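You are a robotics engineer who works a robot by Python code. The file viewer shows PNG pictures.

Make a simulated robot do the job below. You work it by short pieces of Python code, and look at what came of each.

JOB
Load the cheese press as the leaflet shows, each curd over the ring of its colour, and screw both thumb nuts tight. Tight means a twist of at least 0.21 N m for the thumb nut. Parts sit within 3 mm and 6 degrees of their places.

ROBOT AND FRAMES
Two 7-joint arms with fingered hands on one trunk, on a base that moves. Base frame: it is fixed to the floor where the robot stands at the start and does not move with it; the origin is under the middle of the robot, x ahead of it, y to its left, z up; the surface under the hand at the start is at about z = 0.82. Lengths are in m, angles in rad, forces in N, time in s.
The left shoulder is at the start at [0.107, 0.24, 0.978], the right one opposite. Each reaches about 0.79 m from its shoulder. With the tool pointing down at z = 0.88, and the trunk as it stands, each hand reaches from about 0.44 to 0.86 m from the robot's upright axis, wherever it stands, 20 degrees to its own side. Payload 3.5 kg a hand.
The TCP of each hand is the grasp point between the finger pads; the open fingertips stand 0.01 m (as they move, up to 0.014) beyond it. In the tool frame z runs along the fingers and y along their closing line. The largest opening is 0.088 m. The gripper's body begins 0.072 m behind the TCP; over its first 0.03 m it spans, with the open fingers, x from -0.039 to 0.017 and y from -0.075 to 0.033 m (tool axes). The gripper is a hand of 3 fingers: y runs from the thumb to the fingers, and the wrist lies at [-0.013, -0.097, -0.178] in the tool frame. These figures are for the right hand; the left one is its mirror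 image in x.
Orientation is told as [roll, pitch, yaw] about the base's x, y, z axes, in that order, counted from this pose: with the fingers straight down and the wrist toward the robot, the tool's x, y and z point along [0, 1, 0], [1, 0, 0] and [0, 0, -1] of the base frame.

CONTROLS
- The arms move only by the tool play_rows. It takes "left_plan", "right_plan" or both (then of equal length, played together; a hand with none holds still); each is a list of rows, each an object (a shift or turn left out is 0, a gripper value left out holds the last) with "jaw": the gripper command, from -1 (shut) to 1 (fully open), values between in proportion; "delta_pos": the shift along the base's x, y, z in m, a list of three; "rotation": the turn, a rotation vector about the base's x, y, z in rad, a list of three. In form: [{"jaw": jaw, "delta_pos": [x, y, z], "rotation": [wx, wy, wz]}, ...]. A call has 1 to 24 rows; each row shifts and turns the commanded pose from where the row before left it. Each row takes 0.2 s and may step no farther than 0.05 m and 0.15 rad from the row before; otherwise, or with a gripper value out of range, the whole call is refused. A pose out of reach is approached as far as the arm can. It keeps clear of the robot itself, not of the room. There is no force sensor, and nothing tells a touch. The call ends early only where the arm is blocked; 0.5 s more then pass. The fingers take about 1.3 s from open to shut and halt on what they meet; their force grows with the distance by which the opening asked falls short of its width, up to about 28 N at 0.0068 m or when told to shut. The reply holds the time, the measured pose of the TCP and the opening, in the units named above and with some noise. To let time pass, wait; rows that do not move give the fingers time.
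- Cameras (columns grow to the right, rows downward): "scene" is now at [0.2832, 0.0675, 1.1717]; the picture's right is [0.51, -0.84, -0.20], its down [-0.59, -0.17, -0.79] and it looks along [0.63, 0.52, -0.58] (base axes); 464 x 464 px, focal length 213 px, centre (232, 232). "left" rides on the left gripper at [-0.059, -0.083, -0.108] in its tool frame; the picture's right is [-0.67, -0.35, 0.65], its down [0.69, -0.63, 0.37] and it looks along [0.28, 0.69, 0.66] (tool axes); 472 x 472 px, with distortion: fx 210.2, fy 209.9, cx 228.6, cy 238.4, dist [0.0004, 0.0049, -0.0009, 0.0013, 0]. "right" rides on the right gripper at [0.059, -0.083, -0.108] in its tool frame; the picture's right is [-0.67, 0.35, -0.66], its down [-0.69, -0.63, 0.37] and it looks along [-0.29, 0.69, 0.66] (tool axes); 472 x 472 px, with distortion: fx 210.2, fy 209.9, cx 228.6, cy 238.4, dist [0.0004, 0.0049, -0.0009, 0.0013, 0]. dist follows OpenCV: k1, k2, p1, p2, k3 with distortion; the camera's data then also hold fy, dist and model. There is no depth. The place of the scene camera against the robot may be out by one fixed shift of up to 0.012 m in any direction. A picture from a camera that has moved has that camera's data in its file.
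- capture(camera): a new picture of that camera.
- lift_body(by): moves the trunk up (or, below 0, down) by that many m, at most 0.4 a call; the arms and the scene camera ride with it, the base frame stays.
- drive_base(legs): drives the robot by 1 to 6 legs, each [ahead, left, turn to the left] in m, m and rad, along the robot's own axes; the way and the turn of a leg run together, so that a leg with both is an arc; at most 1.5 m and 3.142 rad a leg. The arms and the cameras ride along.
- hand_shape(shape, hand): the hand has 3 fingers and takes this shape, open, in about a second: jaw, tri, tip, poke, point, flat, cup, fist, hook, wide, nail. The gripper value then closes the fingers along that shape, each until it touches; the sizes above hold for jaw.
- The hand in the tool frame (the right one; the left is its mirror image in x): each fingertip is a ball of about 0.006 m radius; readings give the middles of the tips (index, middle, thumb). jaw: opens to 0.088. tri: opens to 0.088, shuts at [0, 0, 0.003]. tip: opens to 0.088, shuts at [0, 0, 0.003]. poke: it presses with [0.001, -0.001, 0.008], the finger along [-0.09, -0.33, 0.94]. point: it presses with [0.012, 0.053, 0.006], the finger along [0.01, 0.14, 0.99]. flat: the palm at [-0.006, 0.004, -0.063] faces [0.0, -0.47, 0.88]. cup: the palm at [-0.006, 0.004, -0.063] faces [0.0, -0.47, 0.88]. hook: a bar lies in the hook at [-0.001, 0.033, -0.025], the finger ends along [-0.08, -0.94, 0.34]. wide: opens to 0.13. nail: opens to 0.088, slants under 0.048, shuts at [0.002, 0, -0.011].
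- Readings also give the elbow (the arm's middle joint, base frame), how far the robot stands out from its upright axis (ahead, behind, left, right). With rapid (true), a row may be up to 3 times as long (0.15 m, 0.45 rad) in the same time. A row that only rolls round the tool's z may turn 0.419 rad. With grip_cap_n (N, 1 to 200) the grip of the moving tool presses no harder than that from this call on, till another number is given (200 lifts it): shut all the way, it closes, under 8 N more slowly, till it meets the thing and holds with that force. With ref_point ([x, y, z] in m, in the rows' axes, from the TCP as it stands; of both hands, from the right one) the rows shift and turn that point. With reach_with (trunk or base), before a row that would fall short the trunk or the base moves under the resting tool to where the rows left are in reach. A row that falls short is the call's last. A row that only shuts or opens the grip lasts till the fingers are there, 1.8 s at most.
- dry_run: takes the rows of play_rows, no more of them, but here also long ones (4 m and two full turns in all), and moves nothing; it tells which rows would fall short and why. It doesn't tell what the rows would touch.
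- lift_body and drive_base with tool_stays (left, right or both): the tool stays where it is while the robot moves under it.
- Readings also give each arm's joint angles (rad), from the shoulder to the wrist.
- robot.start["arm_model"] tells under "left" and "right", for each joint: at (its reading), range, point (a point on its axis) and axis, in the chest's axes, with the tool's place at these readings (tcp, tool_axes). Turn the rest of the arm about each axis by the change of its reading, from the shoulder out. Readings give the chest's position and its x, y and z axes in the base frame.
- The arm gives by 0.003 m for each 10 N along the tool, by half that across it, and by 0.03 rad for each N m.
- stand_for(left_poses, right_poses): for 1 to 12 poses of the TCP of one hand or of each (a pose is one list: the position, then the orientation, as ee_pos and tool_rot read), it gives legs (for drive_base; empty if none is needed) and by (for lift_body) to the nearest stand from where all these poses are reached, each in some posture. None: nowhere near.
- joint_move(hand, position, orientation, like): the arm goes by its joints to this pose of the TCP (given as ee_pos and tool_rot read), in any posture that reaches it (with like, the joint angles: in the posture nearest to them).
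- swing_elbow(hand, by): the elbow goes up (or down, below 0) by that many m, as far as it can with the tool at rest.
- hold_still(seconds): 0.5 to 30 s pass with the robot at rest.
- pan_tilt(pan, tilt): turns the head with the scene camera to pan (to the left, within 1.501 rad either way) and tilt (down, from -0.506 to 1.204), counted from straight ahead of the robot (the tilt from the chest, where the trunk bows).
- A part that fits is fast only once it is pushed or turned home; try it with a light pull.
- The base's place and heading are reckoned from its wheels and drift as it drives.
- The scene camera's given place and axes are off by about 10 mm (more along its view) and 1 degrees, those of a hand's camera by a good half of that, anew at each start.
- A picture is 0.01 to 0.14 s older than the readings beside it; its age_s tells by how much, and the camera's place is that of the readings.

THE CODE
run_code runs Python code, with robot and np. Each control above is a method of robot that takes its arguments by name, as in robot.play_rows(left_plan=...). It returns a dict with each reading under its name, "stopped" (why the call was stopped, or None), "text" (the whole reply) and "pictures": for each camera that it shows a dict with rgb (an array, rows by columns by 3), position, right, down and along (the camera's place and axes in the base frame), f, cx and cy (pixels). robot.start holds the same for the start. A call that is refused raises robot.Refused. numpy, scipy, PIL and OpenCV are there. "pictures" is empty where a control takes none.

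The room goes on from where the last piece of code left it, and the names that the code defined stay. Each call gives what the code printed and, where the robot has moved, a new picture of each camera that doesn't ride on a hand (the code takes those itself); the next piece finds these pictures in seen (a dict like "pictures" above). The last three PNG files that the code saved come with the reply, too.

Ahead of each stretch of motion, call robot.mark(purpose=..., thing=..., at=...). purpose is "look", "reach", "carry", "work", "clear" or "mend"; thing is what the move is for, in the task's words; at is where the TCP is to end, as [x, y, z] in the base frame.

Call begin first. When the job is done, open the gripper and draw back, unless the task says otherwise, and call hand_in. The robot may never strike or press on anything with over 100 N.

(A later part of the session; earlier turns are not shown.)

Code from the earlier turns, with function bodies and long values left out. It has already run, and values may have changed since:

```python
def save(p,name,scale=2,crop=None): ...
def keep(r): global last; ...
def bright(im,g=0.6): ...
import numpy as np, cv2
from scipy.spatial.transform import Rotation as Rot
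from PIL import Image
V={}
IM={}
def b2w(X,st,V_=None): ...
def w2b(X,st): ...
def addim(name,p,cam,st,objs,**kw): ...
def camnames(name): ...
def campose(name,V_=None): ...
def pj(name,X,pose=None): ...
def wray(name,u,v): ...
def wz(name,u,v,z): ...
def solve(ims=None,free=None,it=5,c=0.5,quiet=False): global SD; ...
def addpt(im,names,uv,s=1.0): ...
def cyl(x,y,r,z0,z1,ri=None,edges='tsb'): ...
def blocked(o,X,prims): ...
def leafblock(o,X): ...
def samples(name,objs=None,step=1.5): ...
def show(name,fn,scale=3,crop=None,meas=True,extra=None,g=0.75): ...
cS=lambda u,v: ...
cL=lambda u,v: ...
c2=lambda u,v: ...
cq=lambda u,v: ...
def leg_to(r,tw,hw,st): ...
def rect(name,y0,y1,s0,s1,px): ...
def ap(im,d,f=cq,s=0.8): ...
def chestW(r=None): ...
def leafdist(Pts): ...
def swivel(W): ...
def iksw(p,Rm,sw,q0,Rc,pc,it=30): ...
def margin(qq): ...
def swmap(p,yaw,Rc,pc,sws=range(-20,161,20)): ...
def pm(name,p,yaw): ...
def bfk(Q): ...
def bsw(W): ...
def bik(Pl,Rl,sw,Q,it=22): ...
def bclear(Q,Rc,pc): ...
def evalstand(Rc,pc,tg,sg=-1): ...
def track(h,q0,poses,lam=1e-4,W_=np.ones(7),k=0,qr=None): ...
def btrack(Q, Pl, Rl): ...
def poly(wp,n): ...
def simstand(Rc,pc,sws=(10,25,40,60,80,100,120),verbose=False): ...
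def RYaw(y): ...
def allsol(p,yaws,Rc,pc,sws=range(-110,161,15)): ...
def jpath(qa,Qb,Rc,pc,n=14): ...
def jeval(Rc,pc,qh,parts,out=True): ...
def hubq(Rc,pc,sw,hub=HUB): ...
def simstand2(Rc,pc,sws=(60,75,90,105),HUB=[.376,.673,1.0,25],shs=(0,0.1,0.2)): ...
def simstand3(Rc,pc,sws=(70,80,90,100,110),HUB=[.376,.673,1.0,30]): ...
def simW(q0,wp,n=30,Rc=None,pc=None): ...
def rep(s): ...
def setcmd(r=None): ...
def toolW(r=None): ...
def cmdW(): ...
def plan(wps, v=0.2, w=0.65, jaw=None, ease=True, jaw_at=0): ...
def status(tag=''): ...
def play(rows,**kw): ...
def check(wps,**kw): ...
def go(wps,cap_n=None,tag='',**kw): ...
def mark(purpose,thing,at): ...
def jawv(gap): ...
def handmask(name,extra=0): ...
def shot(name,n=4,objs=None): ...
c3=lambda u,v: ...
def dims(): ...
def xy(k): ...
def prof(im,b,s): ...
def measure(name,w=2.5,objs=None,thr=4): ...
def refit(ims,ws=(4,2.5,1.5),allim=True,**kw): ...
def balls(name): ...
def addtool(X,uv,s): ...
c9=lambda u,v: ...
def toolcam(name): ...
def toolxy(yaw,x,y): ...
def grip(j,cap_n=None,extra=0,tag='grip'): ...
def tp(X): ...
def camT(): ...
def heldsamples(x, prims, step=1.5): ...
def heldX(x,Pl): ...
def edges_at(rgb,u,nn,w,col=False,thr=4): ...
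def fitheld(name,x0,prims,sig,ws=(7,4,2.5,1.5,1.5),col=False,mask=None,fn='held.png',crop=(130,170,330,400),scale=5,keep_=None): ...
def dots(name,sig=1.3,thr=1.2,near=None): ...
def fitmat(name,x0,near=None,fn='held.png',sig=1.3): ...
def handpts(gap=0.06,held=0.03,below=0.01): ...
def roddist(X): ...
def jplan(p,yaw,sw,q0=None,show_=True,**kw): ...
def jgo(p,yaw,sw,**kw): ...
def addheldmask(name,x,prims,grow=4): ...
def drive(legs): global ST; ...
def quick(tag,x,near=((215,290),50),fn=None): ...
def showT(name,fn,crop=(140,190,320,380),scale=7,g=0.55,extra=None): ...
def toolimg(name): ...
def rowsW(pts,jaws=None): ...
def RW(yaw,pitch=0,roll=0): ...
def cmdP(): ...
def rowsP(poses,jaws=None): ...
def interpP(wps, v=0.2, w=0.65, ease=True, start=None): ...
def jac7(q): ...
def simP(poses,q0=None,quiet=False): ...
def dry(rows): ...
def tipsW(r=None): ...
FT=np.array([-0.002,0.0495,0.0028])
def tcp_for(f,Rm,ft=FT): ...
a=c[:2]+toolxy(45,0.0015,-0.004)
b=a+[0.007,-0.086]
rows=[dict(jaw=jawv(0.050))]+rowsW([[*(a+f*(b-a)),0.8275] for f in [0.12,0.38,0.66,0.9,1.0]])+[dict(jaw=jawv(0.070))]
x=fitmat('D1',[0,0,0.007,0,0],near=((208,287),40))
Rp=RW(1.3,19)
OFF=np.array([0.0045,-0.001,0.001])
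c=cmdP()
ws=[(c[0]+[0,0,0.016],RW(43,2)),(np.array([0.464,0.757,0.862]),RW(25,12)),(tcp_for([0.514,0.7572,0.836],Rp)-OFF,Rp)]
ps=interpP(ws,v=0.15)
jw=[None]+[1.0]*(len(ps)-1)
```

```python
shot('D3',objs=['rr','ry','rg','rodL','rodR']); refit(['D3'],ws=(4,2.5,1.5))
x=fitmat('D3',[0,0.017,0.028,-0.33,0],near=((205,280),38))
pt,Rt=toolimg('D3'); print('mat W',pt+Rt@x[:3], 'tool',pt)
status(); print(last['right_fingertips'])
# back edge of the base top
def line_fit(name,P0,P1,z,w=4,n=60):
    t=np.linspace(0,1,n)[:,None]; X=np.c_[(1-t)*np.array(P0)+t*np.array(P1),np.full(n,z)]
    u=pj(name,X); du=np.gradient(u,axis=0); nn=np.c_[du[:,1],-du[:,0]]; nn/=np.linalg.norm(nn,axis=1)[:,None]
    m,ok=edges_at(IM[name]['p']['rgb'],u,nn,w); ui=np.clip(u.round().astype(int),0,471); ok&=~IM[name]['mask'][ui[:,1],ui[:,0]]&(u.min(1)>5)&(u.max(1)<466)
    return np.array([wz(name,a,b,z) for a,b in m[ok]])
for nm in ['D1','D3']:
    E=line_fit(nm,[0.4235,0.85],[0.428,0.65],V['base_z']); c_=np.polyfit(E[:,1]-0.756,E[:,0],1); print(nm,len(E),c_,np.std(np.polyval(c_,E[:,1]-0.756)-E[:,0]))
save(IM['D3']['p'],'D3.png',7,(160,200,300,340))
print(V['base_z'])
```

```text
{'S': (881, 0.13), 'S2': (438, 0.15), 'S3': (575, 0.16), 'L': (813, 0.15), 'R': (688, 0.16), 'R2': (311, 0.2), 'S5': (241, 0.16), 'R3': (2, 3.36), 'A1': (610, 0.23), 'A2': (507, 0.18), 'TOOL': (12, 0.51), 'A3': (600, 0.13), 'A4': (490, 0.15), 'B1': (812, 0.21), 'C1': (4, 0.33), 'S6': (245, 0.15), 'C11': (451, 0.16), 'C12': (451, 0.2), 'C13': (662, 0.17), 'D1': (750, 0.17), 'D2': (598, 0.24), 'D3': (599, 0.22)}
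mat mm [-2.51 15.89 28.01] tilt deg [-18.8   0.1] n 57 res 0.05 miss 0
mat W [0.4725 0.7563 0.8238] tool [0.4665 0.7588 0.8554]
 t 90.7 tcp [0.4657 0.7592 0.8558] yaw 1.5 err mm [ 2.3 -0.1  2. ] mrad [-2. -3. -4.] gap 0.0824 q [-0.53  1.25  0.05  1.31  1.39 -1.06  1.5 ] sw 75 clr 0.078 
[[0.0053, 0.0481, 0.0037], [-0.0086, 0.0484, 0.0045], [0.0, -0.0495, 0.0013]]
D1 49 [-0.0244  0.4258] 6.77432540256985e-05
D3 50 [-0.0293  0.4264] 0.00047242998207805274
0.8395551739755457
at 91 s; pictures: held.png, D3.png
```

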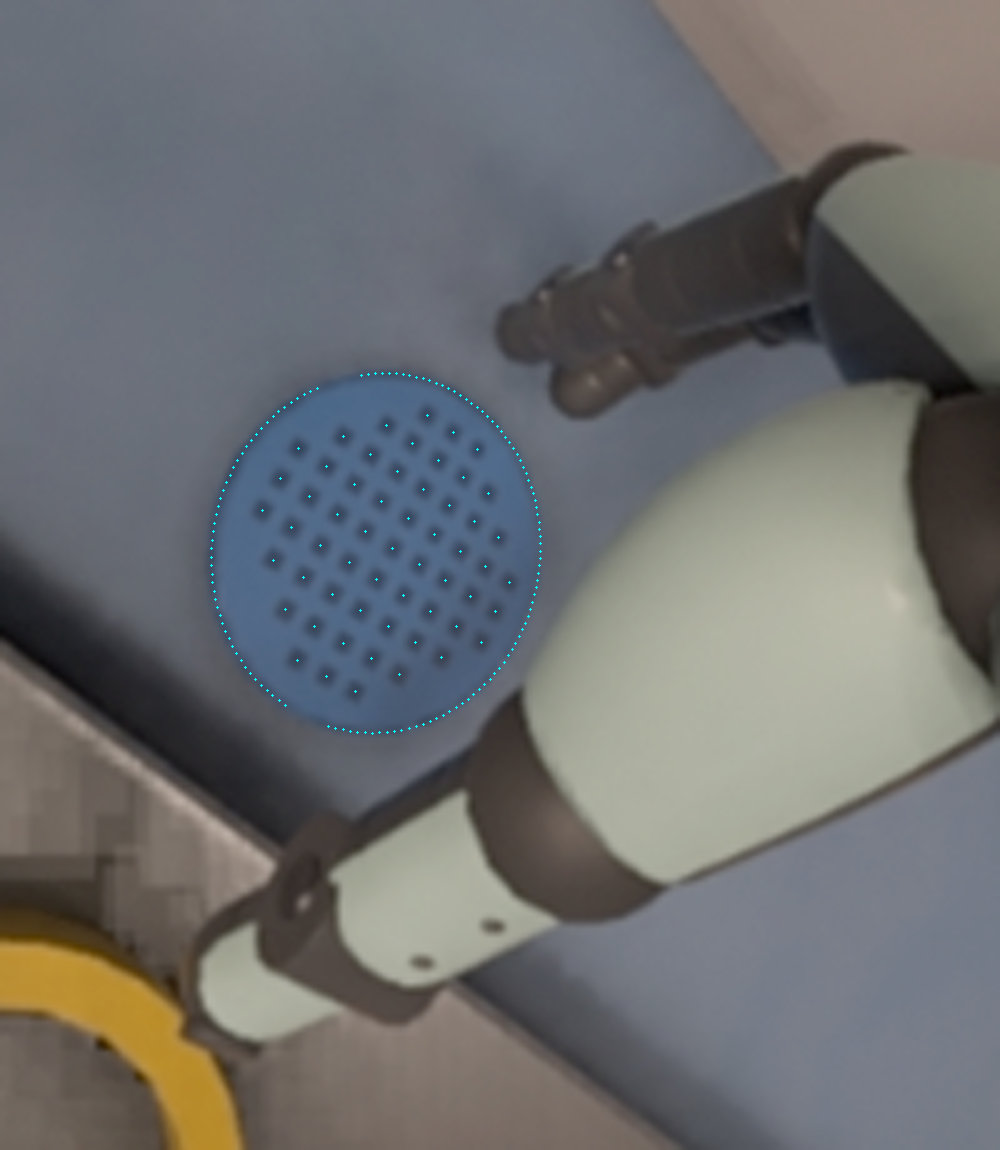

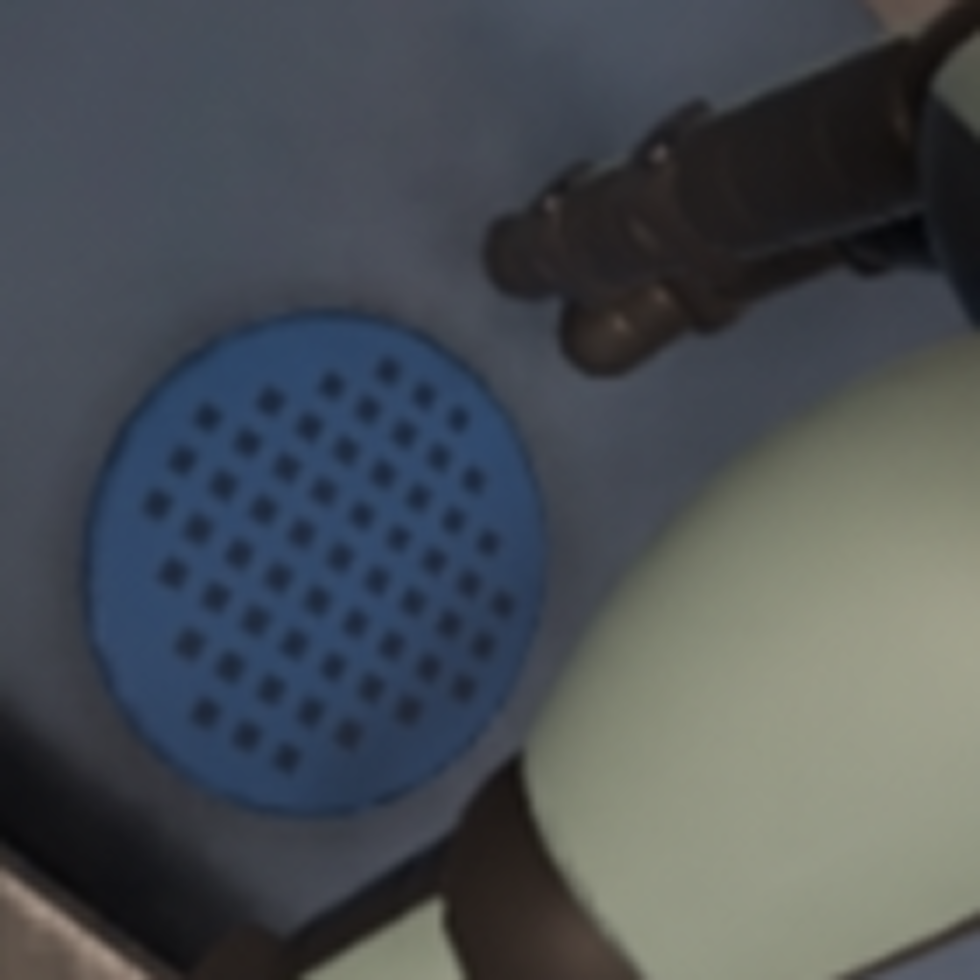

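```python
nW=np.array([np.cos(np.radians(1.4)),np.sin(np.radians(1.4)),0]); ez=np.array([0,0,1.])
p0,R0_=cmdP(); p1=p0+[0,-0.001,-0.0102]
ps=[(p0+[0,-0.001,-0.007],R0_),(p1-0.002*nW,R0_),(p1-0.011*nW,R0_),(p1-0.018*nW,R0_),(p1-0.0205*nW,R0_)]
play(rowsP(ps)); status(); print(last['right_fingertips'])
def look(nm,x0,near,objs=('rr','ry','rg','rodL','rodR'),fit=True):
    shot(nm,objs=list(objs))
    if fit: refit([nm],ws=(4,2.5,1.5),allim=False,free=lambda n:n.startswith('i'+nm+'_'))
    pt,Rt=toolimg(nm); print('tool img',pt,'read',toolW()[0],'cmd',cmdP()[0])
    if x0 is not None:
        x=fitmat(nm,x0,near=near); n_=Rt@Rot.from_rotvec([x[3],x[4],0]).as_matrix()@[0,0,-1]; print('mat W',pt+Rt@x[:3],'normal',n_.round(3)); return x
x=look('D4',[-0.002,0.016,0.018,-0.33,0],((215,277),40))
```

```text
t 92.2 tcp [0.4447 0.7571 0.8459] yaw 1.5 err mm [ 1.8 -0.7  2.3] mrad [-7. -4. -4.] gap 0.0824 q [-0.56  1.24  0.04  1.39  1.32 -1.05  1.6 ] sw 74 clr 0.077 
[[0.0053, 0.0481, 0.0037], [-0.0091, 0.05, 0.0032], [0.0, -0.0495, 0.0013]]
{'D4': (774, 0.22)}
tool img [0.4454 0.7572 0.8459] read [0.4447 0.7571 0.8459] cmd [0.4429 0.7578 0.8436]
mat mm [-2.39 19.75 16.78] tilt deg [-18.5   0.3] n 57 res 0.04 miss 0
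mat W [0.4588 0.7551 0.8237] normal [ 0.002 -0.001  1.   ]
at 92 s; pictures: scene, held.png
```

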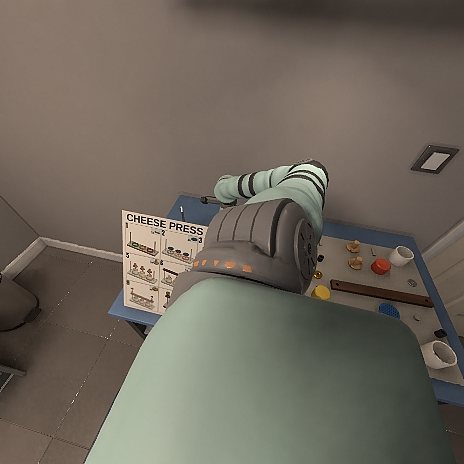

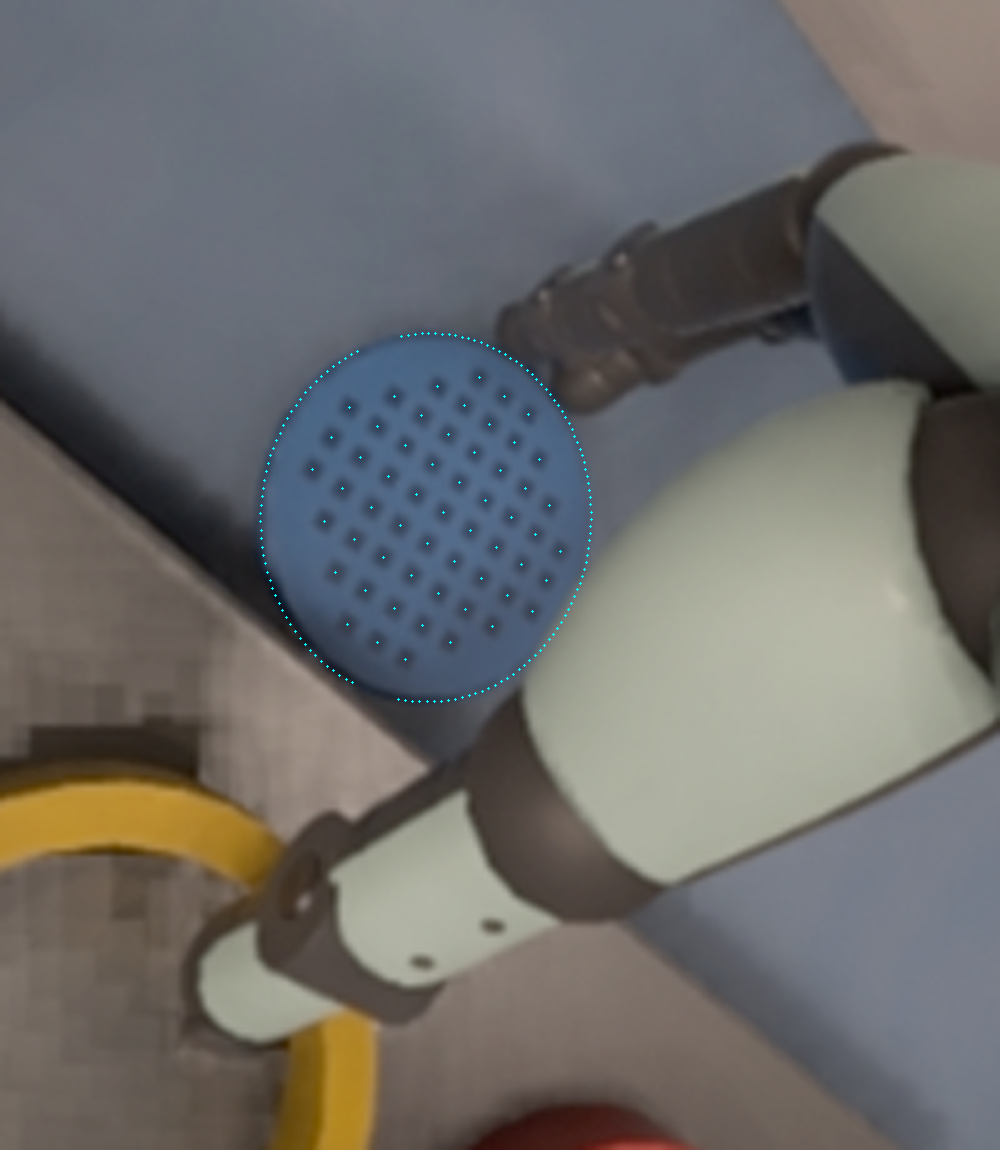

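```python
p0,R0_=cmdP()
ps=[(p0-0.003*nW-0.001*ez,R0_),(p0-0.0055*nW-0.002*ez,R0_)]
play(rowsP(ps)); status(); print(last['right_fingertips'])
x=look('D5',x,((215,277),40))
def rimrel(x,tips=None,r=0.02875):
    Rm=Rot.from_rotvec([x[3],x[4],0]).as_matrix()@np.diag([1,-1,-1.]); d=(np.array(tips or last['right_fingertips'])-x[:3])@Rm
    print('tips: out of rim mm',((np.hypot(d[:,0],d[:,1])-r)*1000).round(1),'above mid-plane',(d[:,2]*1000).round(1))
rimrel(x)
```

```text
t 92.8 tcp [0.44   0.7582 0.8457] yaw 1.4 err mm [2.6 0.5 4.1] mrad [-10.  -4.  -3.] gap 0.0825 q [-0.57  1.24  0.04  1.41  1.3  -1.05  1.63] sw 74 clr 0.077 
[[0.0053, 0.0485, 0.0022], [-0.0091, 0.051, 0.0029], [0.0, -0.0495, 0.0013]]
{'D5': (839, 0.25)}
tool img [0.4411 0.7572 0.8453] read [0.44   0.7582 0.8457] cmd [0.4374 0.7577 0.8416]
mat mm [-2.85 21.19 15.69] tilt deg [-18.3   0.2] n 57 res 0.06 miss 0
mat W [0.4563 0.7547 0.8238] normal [ 0.002 -0.001  1.   ]
tips: out of rim mm [ 2.5  4.2 33.9] above mid-plane [ 4.2  2.8 35.9]
at 93 s; pictures: scene, held.png
```

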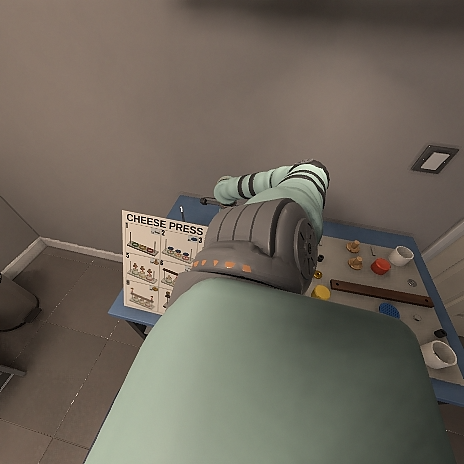

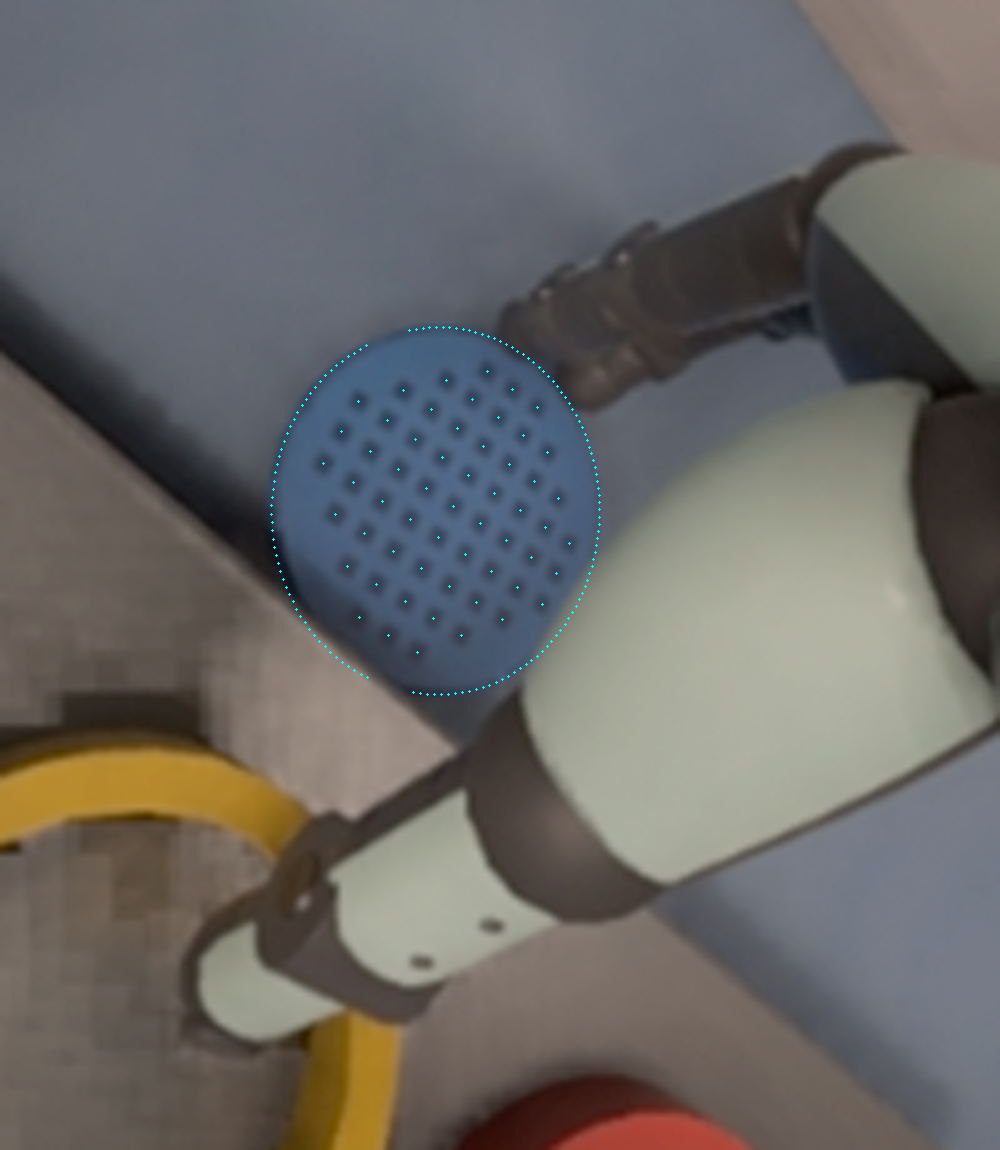

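```python
FT=np.array([-0.002,0.0497,0.003]); p0,R0_=cmdP(); F0=p0+R0_@FT; Rq=RW(-1.7,19,-2)
def fp(du,dz,Rm=None,dy=0): Rm=Rq if Rm is None else Rm; return (tcp_for(F0+du*1e-3*nW+dz*1e-3*ez+[0,dy*1e-3,0],Rm,FT),Rm)
ps=[fp(4,4.5),fp(5,1.0),fp(5,1.0),fp(0.7,1.0),fp(0.7,1.0),fp(-0.5,9),fp(-3.9,21),fp(-9.2,31)]
play(rowsP(ps)); status(); print(last['right_fingertips'])
shot('D6',objs=['rr','ry','rg','rodL','rodR']); save(IM['D6']['p'],'D6.png',5,(130,170,330,400))
```

```text
t 94.8 tcp [0.4307 0.7602 0.8741] yaw -1.5 err mm [2.4 0.3 1.6] mrad [-5. -4. -4.] gap 0.0821 q [-0.65  1.32  0.09  1.52  1.37 -1.14  1.76] sw 71 clr 0.099 
[[0.0038, 0.0486, 0.0028], [-0.0086, 0.0504, 0.0034], [0.0, -0.0495, 0.0013]]
at 95 s; pictures: scene, D6.png
```

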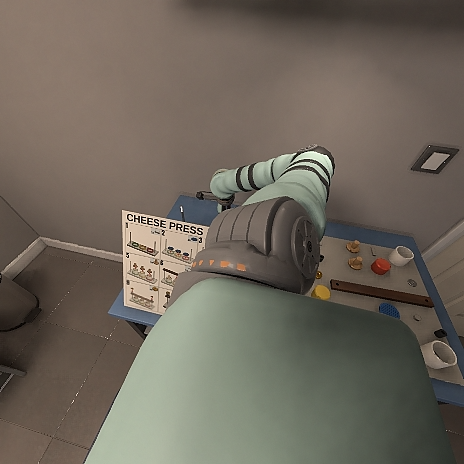

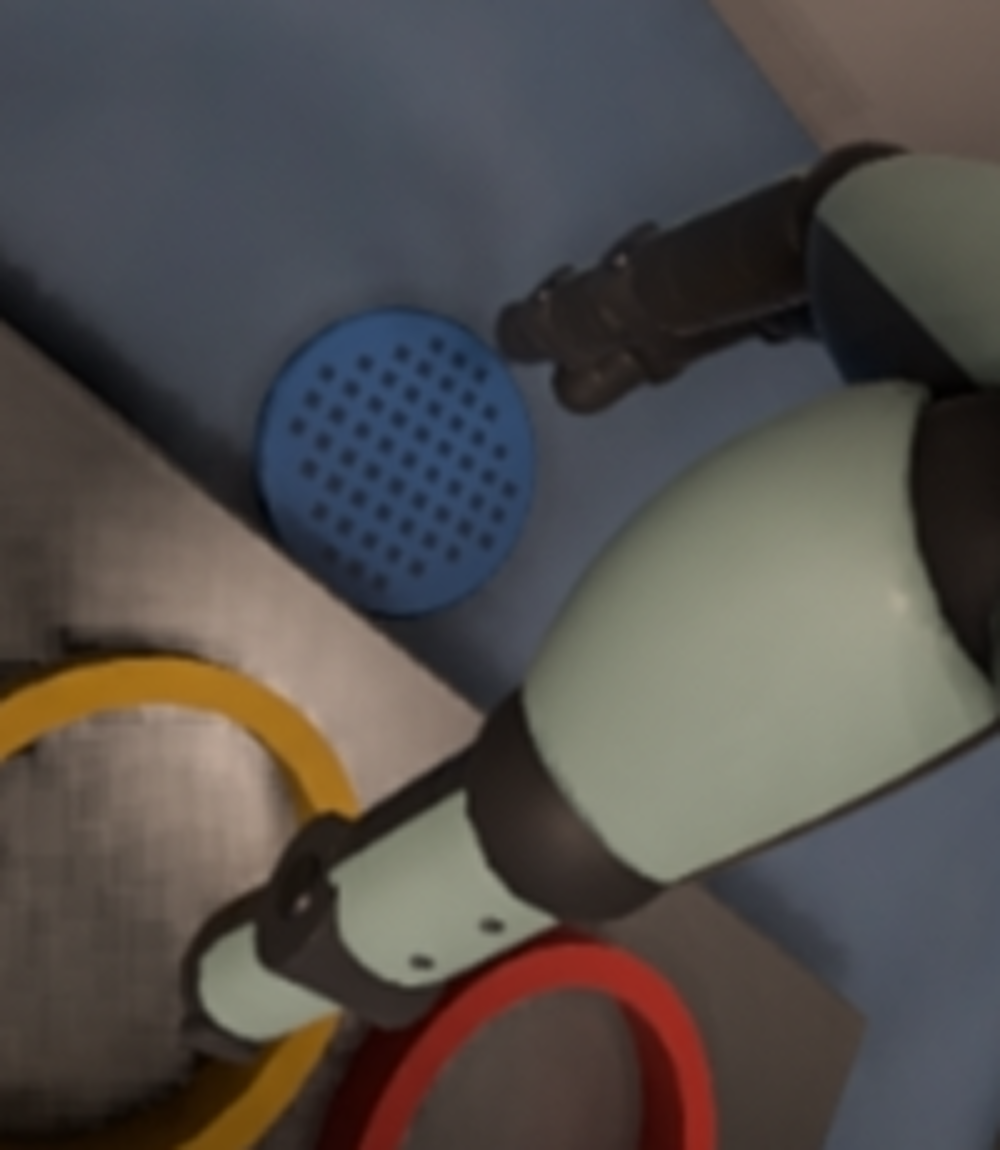

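```python
x=look('D7',[-0.003,0.039,0.04,-0.33,0],((209,262),34))
for nm in ['D3','D4','D5','D7']:
    E=line_fit(nm,[0.4235,0.85],[0.428,0.65],V['base_z']); c_=np.polyfit(E[:,1]-0.756,E[:,0],1); print(nm,len(E),c_,np.std(np.polyval(c_,E[:,1]-0.756)-E[:,0]))
save(IM['D7']['p'],'D7.png',10,(215,195,315,275))
print(robot.start['text'][:3000])
```

```text
{'D7': (960, 0.2)}
tool img [0.4308 0.759  0.8753] read [0.4307 0.7602 0.8741] cmd [0.4283 0.7599 0.8725]
mat mm [-2.02 40.74 40.28] tilt deg [-18.9   2.4] n 57 res 0.07 miss 0
mat W [0.4563 0.7547 0.8241] normal [-0.002 -0.005  1.   ]
D3 50 [-0.0293  0.4264] 0.00047242998207805274
D4 48 [-0.0181  0.4264] 0.0006296537900466495
D5 46 [-0.0195  0.4263] 0.00036376037136758027
D7 39 [-0.0182  0.4262] 0.00035253208047930846
time_s: 0.0
left_ee_pos: [0.3542, 0.4353, 1.1274]
left_tool_rot: [0.0, 0.002, 0.0]
left_finger_gap: 0.0875
left_shape: jaw
left_fingertips: [[-0.0054, 0.0496, 0.0019], [0.008, 0.0504, 0.0035], [0.0002, -0.0502, 0.001]]
left_joint angles: [-0.534, 1.751, 1.991, 1.777, 2.873, -2.573, 1.47]
left_elbow: [0.1237, 0.5274, 1.063]
right_ee_pos: [0.4635, 0.0587, 1.1242]
right_tool_rot: [0.0, 0.002, 0.0]
right_finger_gap: 0.0875
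right_shape: jaw
right_fingertips: [[0.0055, 0.0493, 0.002], [-0.0089, 0.0497, 0.0031], [-0.0005, -0.0496, 0.0008]]
right_joint angles: [2.864, 0.698, -1.522, 1.52, -1.901, 1.934, -2.36]
right_elbow: [0.3099, -0.2306, 1.2494]
trunk travel left (down, up): [-0.08, 0.375]
robot x, y, heading: [0.0004, -0.0003, -0.001]
stands out: [0.527, 0.244, 0.595, 0.297]
chest position: [0.0811, 0.0022, 0.9843]
chest axes: [[0.9319, -0.0006, -0.3627], [0.0, 1.0, -0.0018], [0.3627, 0.0017, 0.9319]]
head pan, tilt: [0.581, 0.318]
at 95 s; pictures: held.png, D7.png
```

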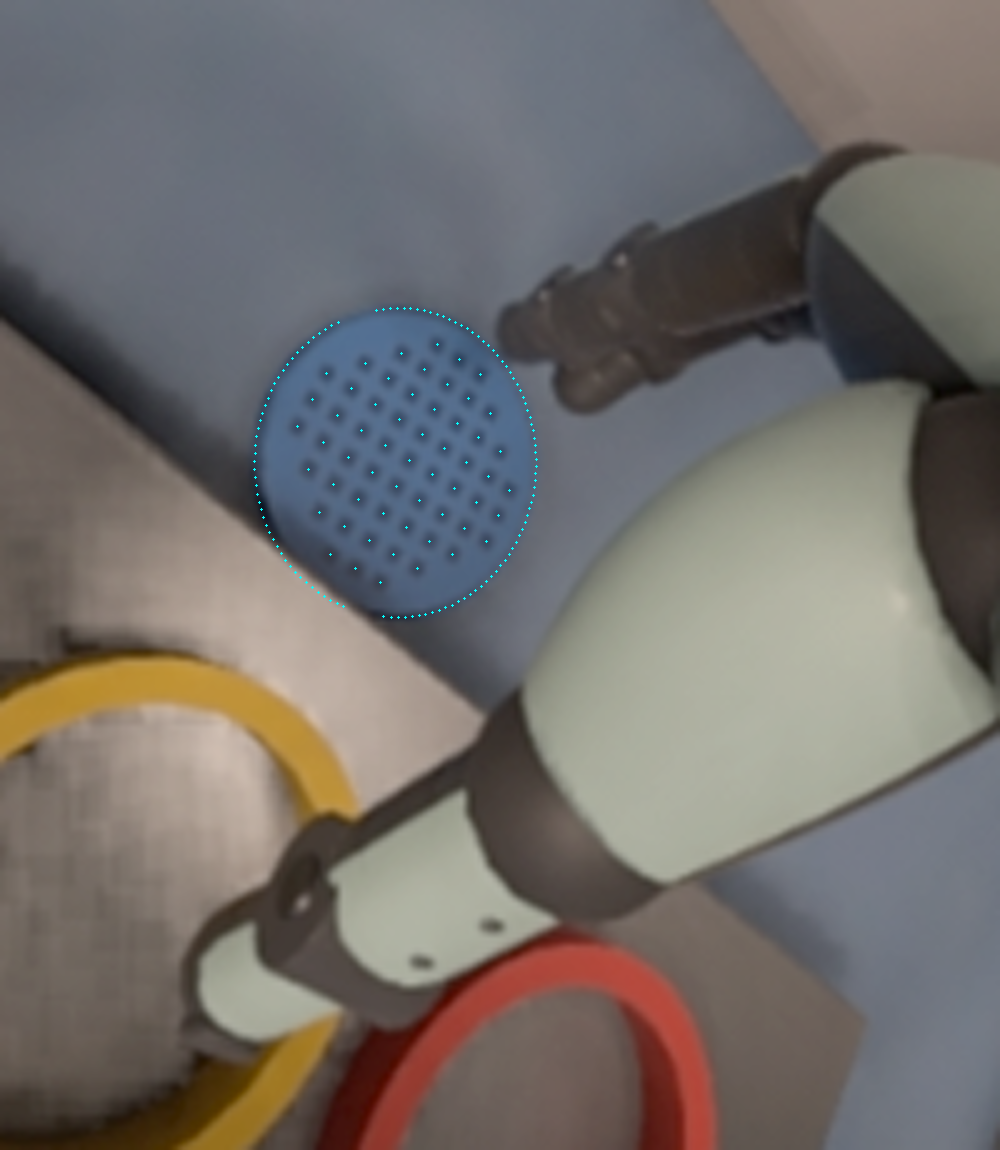

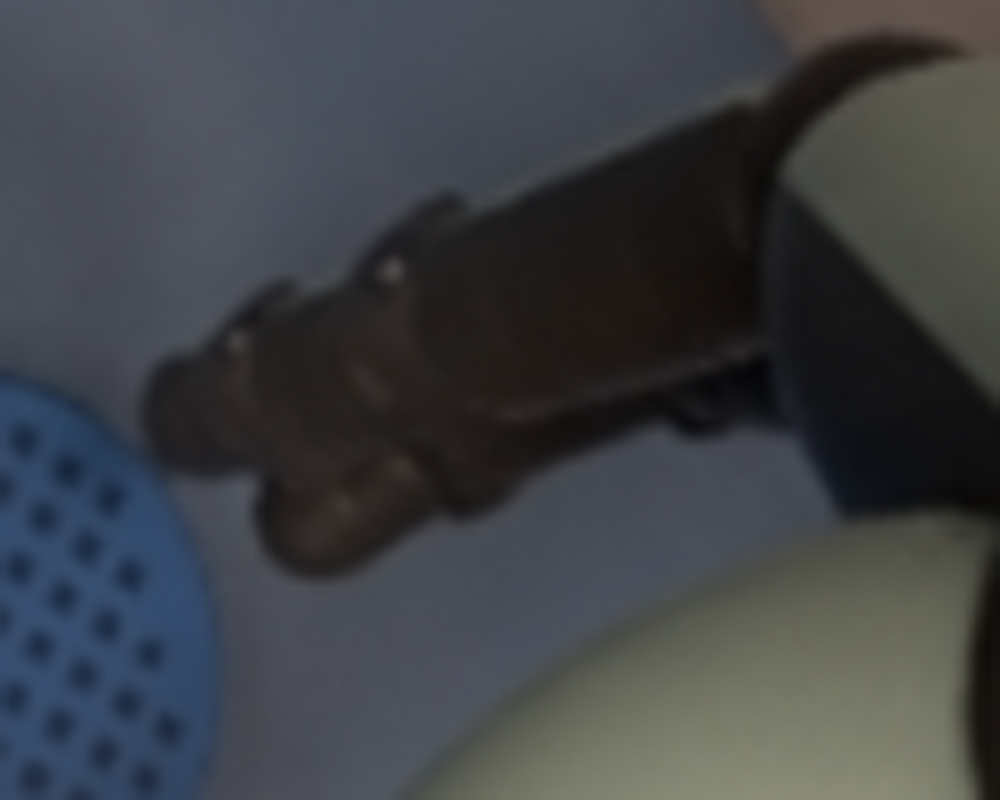

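```python
ims=[]
for n in ['C3','C4','C5','C6','C7','C8','C9','C10','C11','C12','C13','C14']:
    r=IM[n].get('r',{}); print(n,r.get('time_s'),r.get('right_shape'),r.get('right_finger_gap'),r.get('right_fingertips'),b2w(r['right_ee_pos'],IM[n]['st']) if r else None)
    im=cv2.resize(bright(IM[n]['p']['rgb'][200:400,140:320],0.6),None,fx=2.6,fy=2.6,interpolation=cv2.INTER_CUBIC); cv2.putText(im,n,(5,25),0,0.9,(255,255,0),2); ims.append(im)
Image.fromarray(np.vstack([np.hstack(ims[i:i+4]) for i in (0,4,8)])).save('nails.png')
```

```text
C3 51.1 jaw 0.0609 [[0.0046, 0.0363, 0.0035], [-0.0098, 0.0374, 0.0034], [0.001, -0.037, 0.0029]] [0.5135 0.8748 0.8303]
C4 57.3 nail 0.0654 [[0.0004, 0.0269, -0.0009], [-0.0066, -0.0032, -0.0421], [0.0004, -0.0288, -0.0011]] [0.5128 0.8738 0.8485]
C5 59.0 nail 0.0711 [[0.0, 0.0383, 0.0034], [-0.0068, -0.0025, -0.0396], [0.0002, -0.0383, 0.0025]] [0.5154 0.8753 0.8374]
C6 63.5 nail 0.0 [[0.0038, 0.0035, -0.009], [-0.0068, -0.0025, -0.0396], [0.0018, -0.0057, -0.0113]] [0.5147 0.8735 0.8282]
C7 66.2 nail 0.0633 [[0.0005, 0.0367, -0.002], [-0.0068, -0.0025, -0.0396], [-0.0015, -0.0386, -0.0021]] [0.5229 0.8831 0.8297]
C8 69.0 nail 0.0636 [[0.0005, 0.0367, -0.002], [-0.0068, -0.0025, -0.0396], [0.0008, -0.0385, -0.0016]] [0.5153 0.8729 0.8262]
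C9 72.1 nail 0.0 [[0.0029, 0.0043, -0.0101], [-0.0068, -0.0025, -0.0396], [0.0018, -0.0053, -0.0109]] [0.516  0.8725 0.826 ]
C10 78.0 jaw 0.0522 [[0.005, 0.032, 0.0025], [-0.0092, 0.0304, 0.0028], [-0.0001, -0.0338, 0.0018]] [0.514  0.8731 0.8292]
C11 79.7 jaw 0.0508 [[0.005, 0.032, 0.0025], [-0.0092, 0.0308, 0.0028], [-0.0005, -0.032, 0.0029]] [0.4655 0.8434 0.8299]
C12 80.5 jaw 0.051 [[0.005, 0.032, 0.0025], [-0.0098, 0.031, 0.0032], [-0.0014, -0.0315, 0.0027]] [0.4638 0.8432 0.8307]
C13 81.8 jaw 0.0316 [[0.0051, 0.0205, 0.0024], [-0.0089, 0.021, 0.0026], [0.0003, -0.023, 0.0018]] [0.3685 0.8405 0.8595]
C14 83.9 jaw 0.07 [[0.0052, 0.0392, 0.004], [-0.0093, 0.04, 0.0036], [0.0, -0.0414, 0.0033]] [0.4688 0.8446 0.8459]
at 95 s; pictures: nails.png
```

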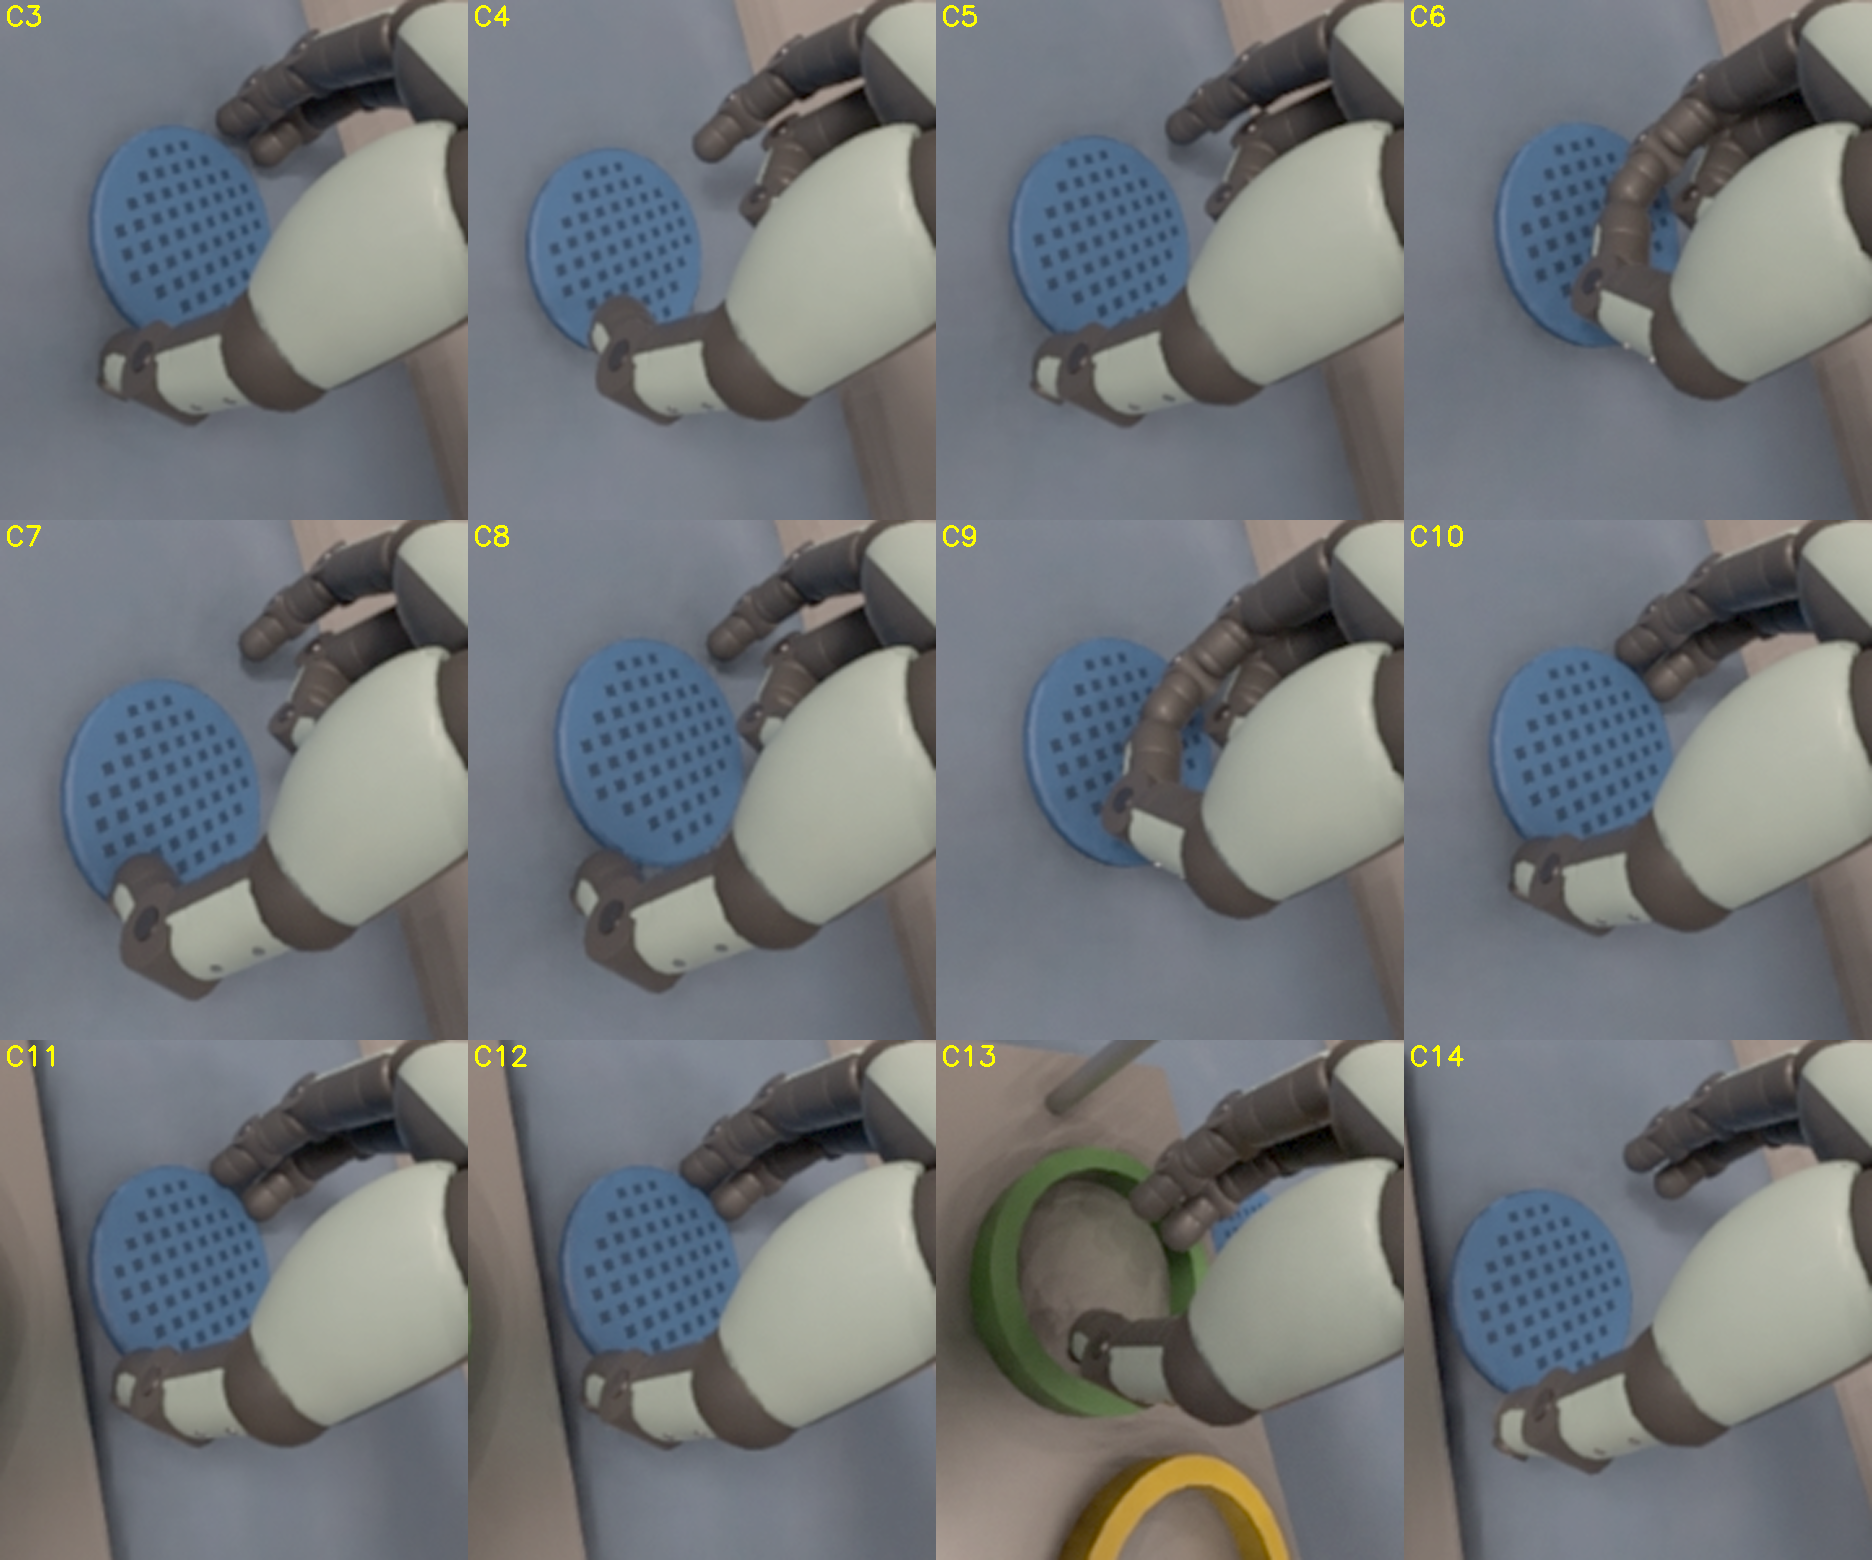

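```python
def tile(specs,fn,scale=10,g=0.5,ncol=2):
    ims=[]
    for n,c in specs:
        im=cv2.resize(bright(IM[n]['p']['rgb'][c[1]:c[3],c[0]:c[2]],g),None,fx=scale,fy=scale,interpolation=cv2.INTER_CUBIC)
        r=IM[n].get('r')
        if r:
            for u in tp(np.array(r['right_fingertips'])): cv2.circle(im,tuple(int(a) for a in (u-c[:2]+.5)*scale),3,(255,0,0),-1)
        cv2.putText(im,n+str(c[:2]),(5,25),0,0.8,(255,255,0),2); ims.append(im)
    while len(ims)%ncol: ims.append(0*ims[0])
    Image.fromarray(np.vstack([np.hstack(ims[i:i+ncol]) for i in range(0,len(ims),ncol)])).save(fn)
tile([('C7',(220,205,300,275)),('C9',(205,215,285,285)),('C10',(215,205,295,275)),('D3',(215,195,295,265))],'t1.png')
tile([('D3',(155,330,215,390)),('C14',(160,320,220,380)),('C7',(170,315,230,375)),('C9',(195,260,255,320)),('C10',(170,310,230,370)),('C4',(175,305,235,365))],'t2.png',ncol=3)
```

```text
at 95 s; pictures: t1.png, t2.png
```

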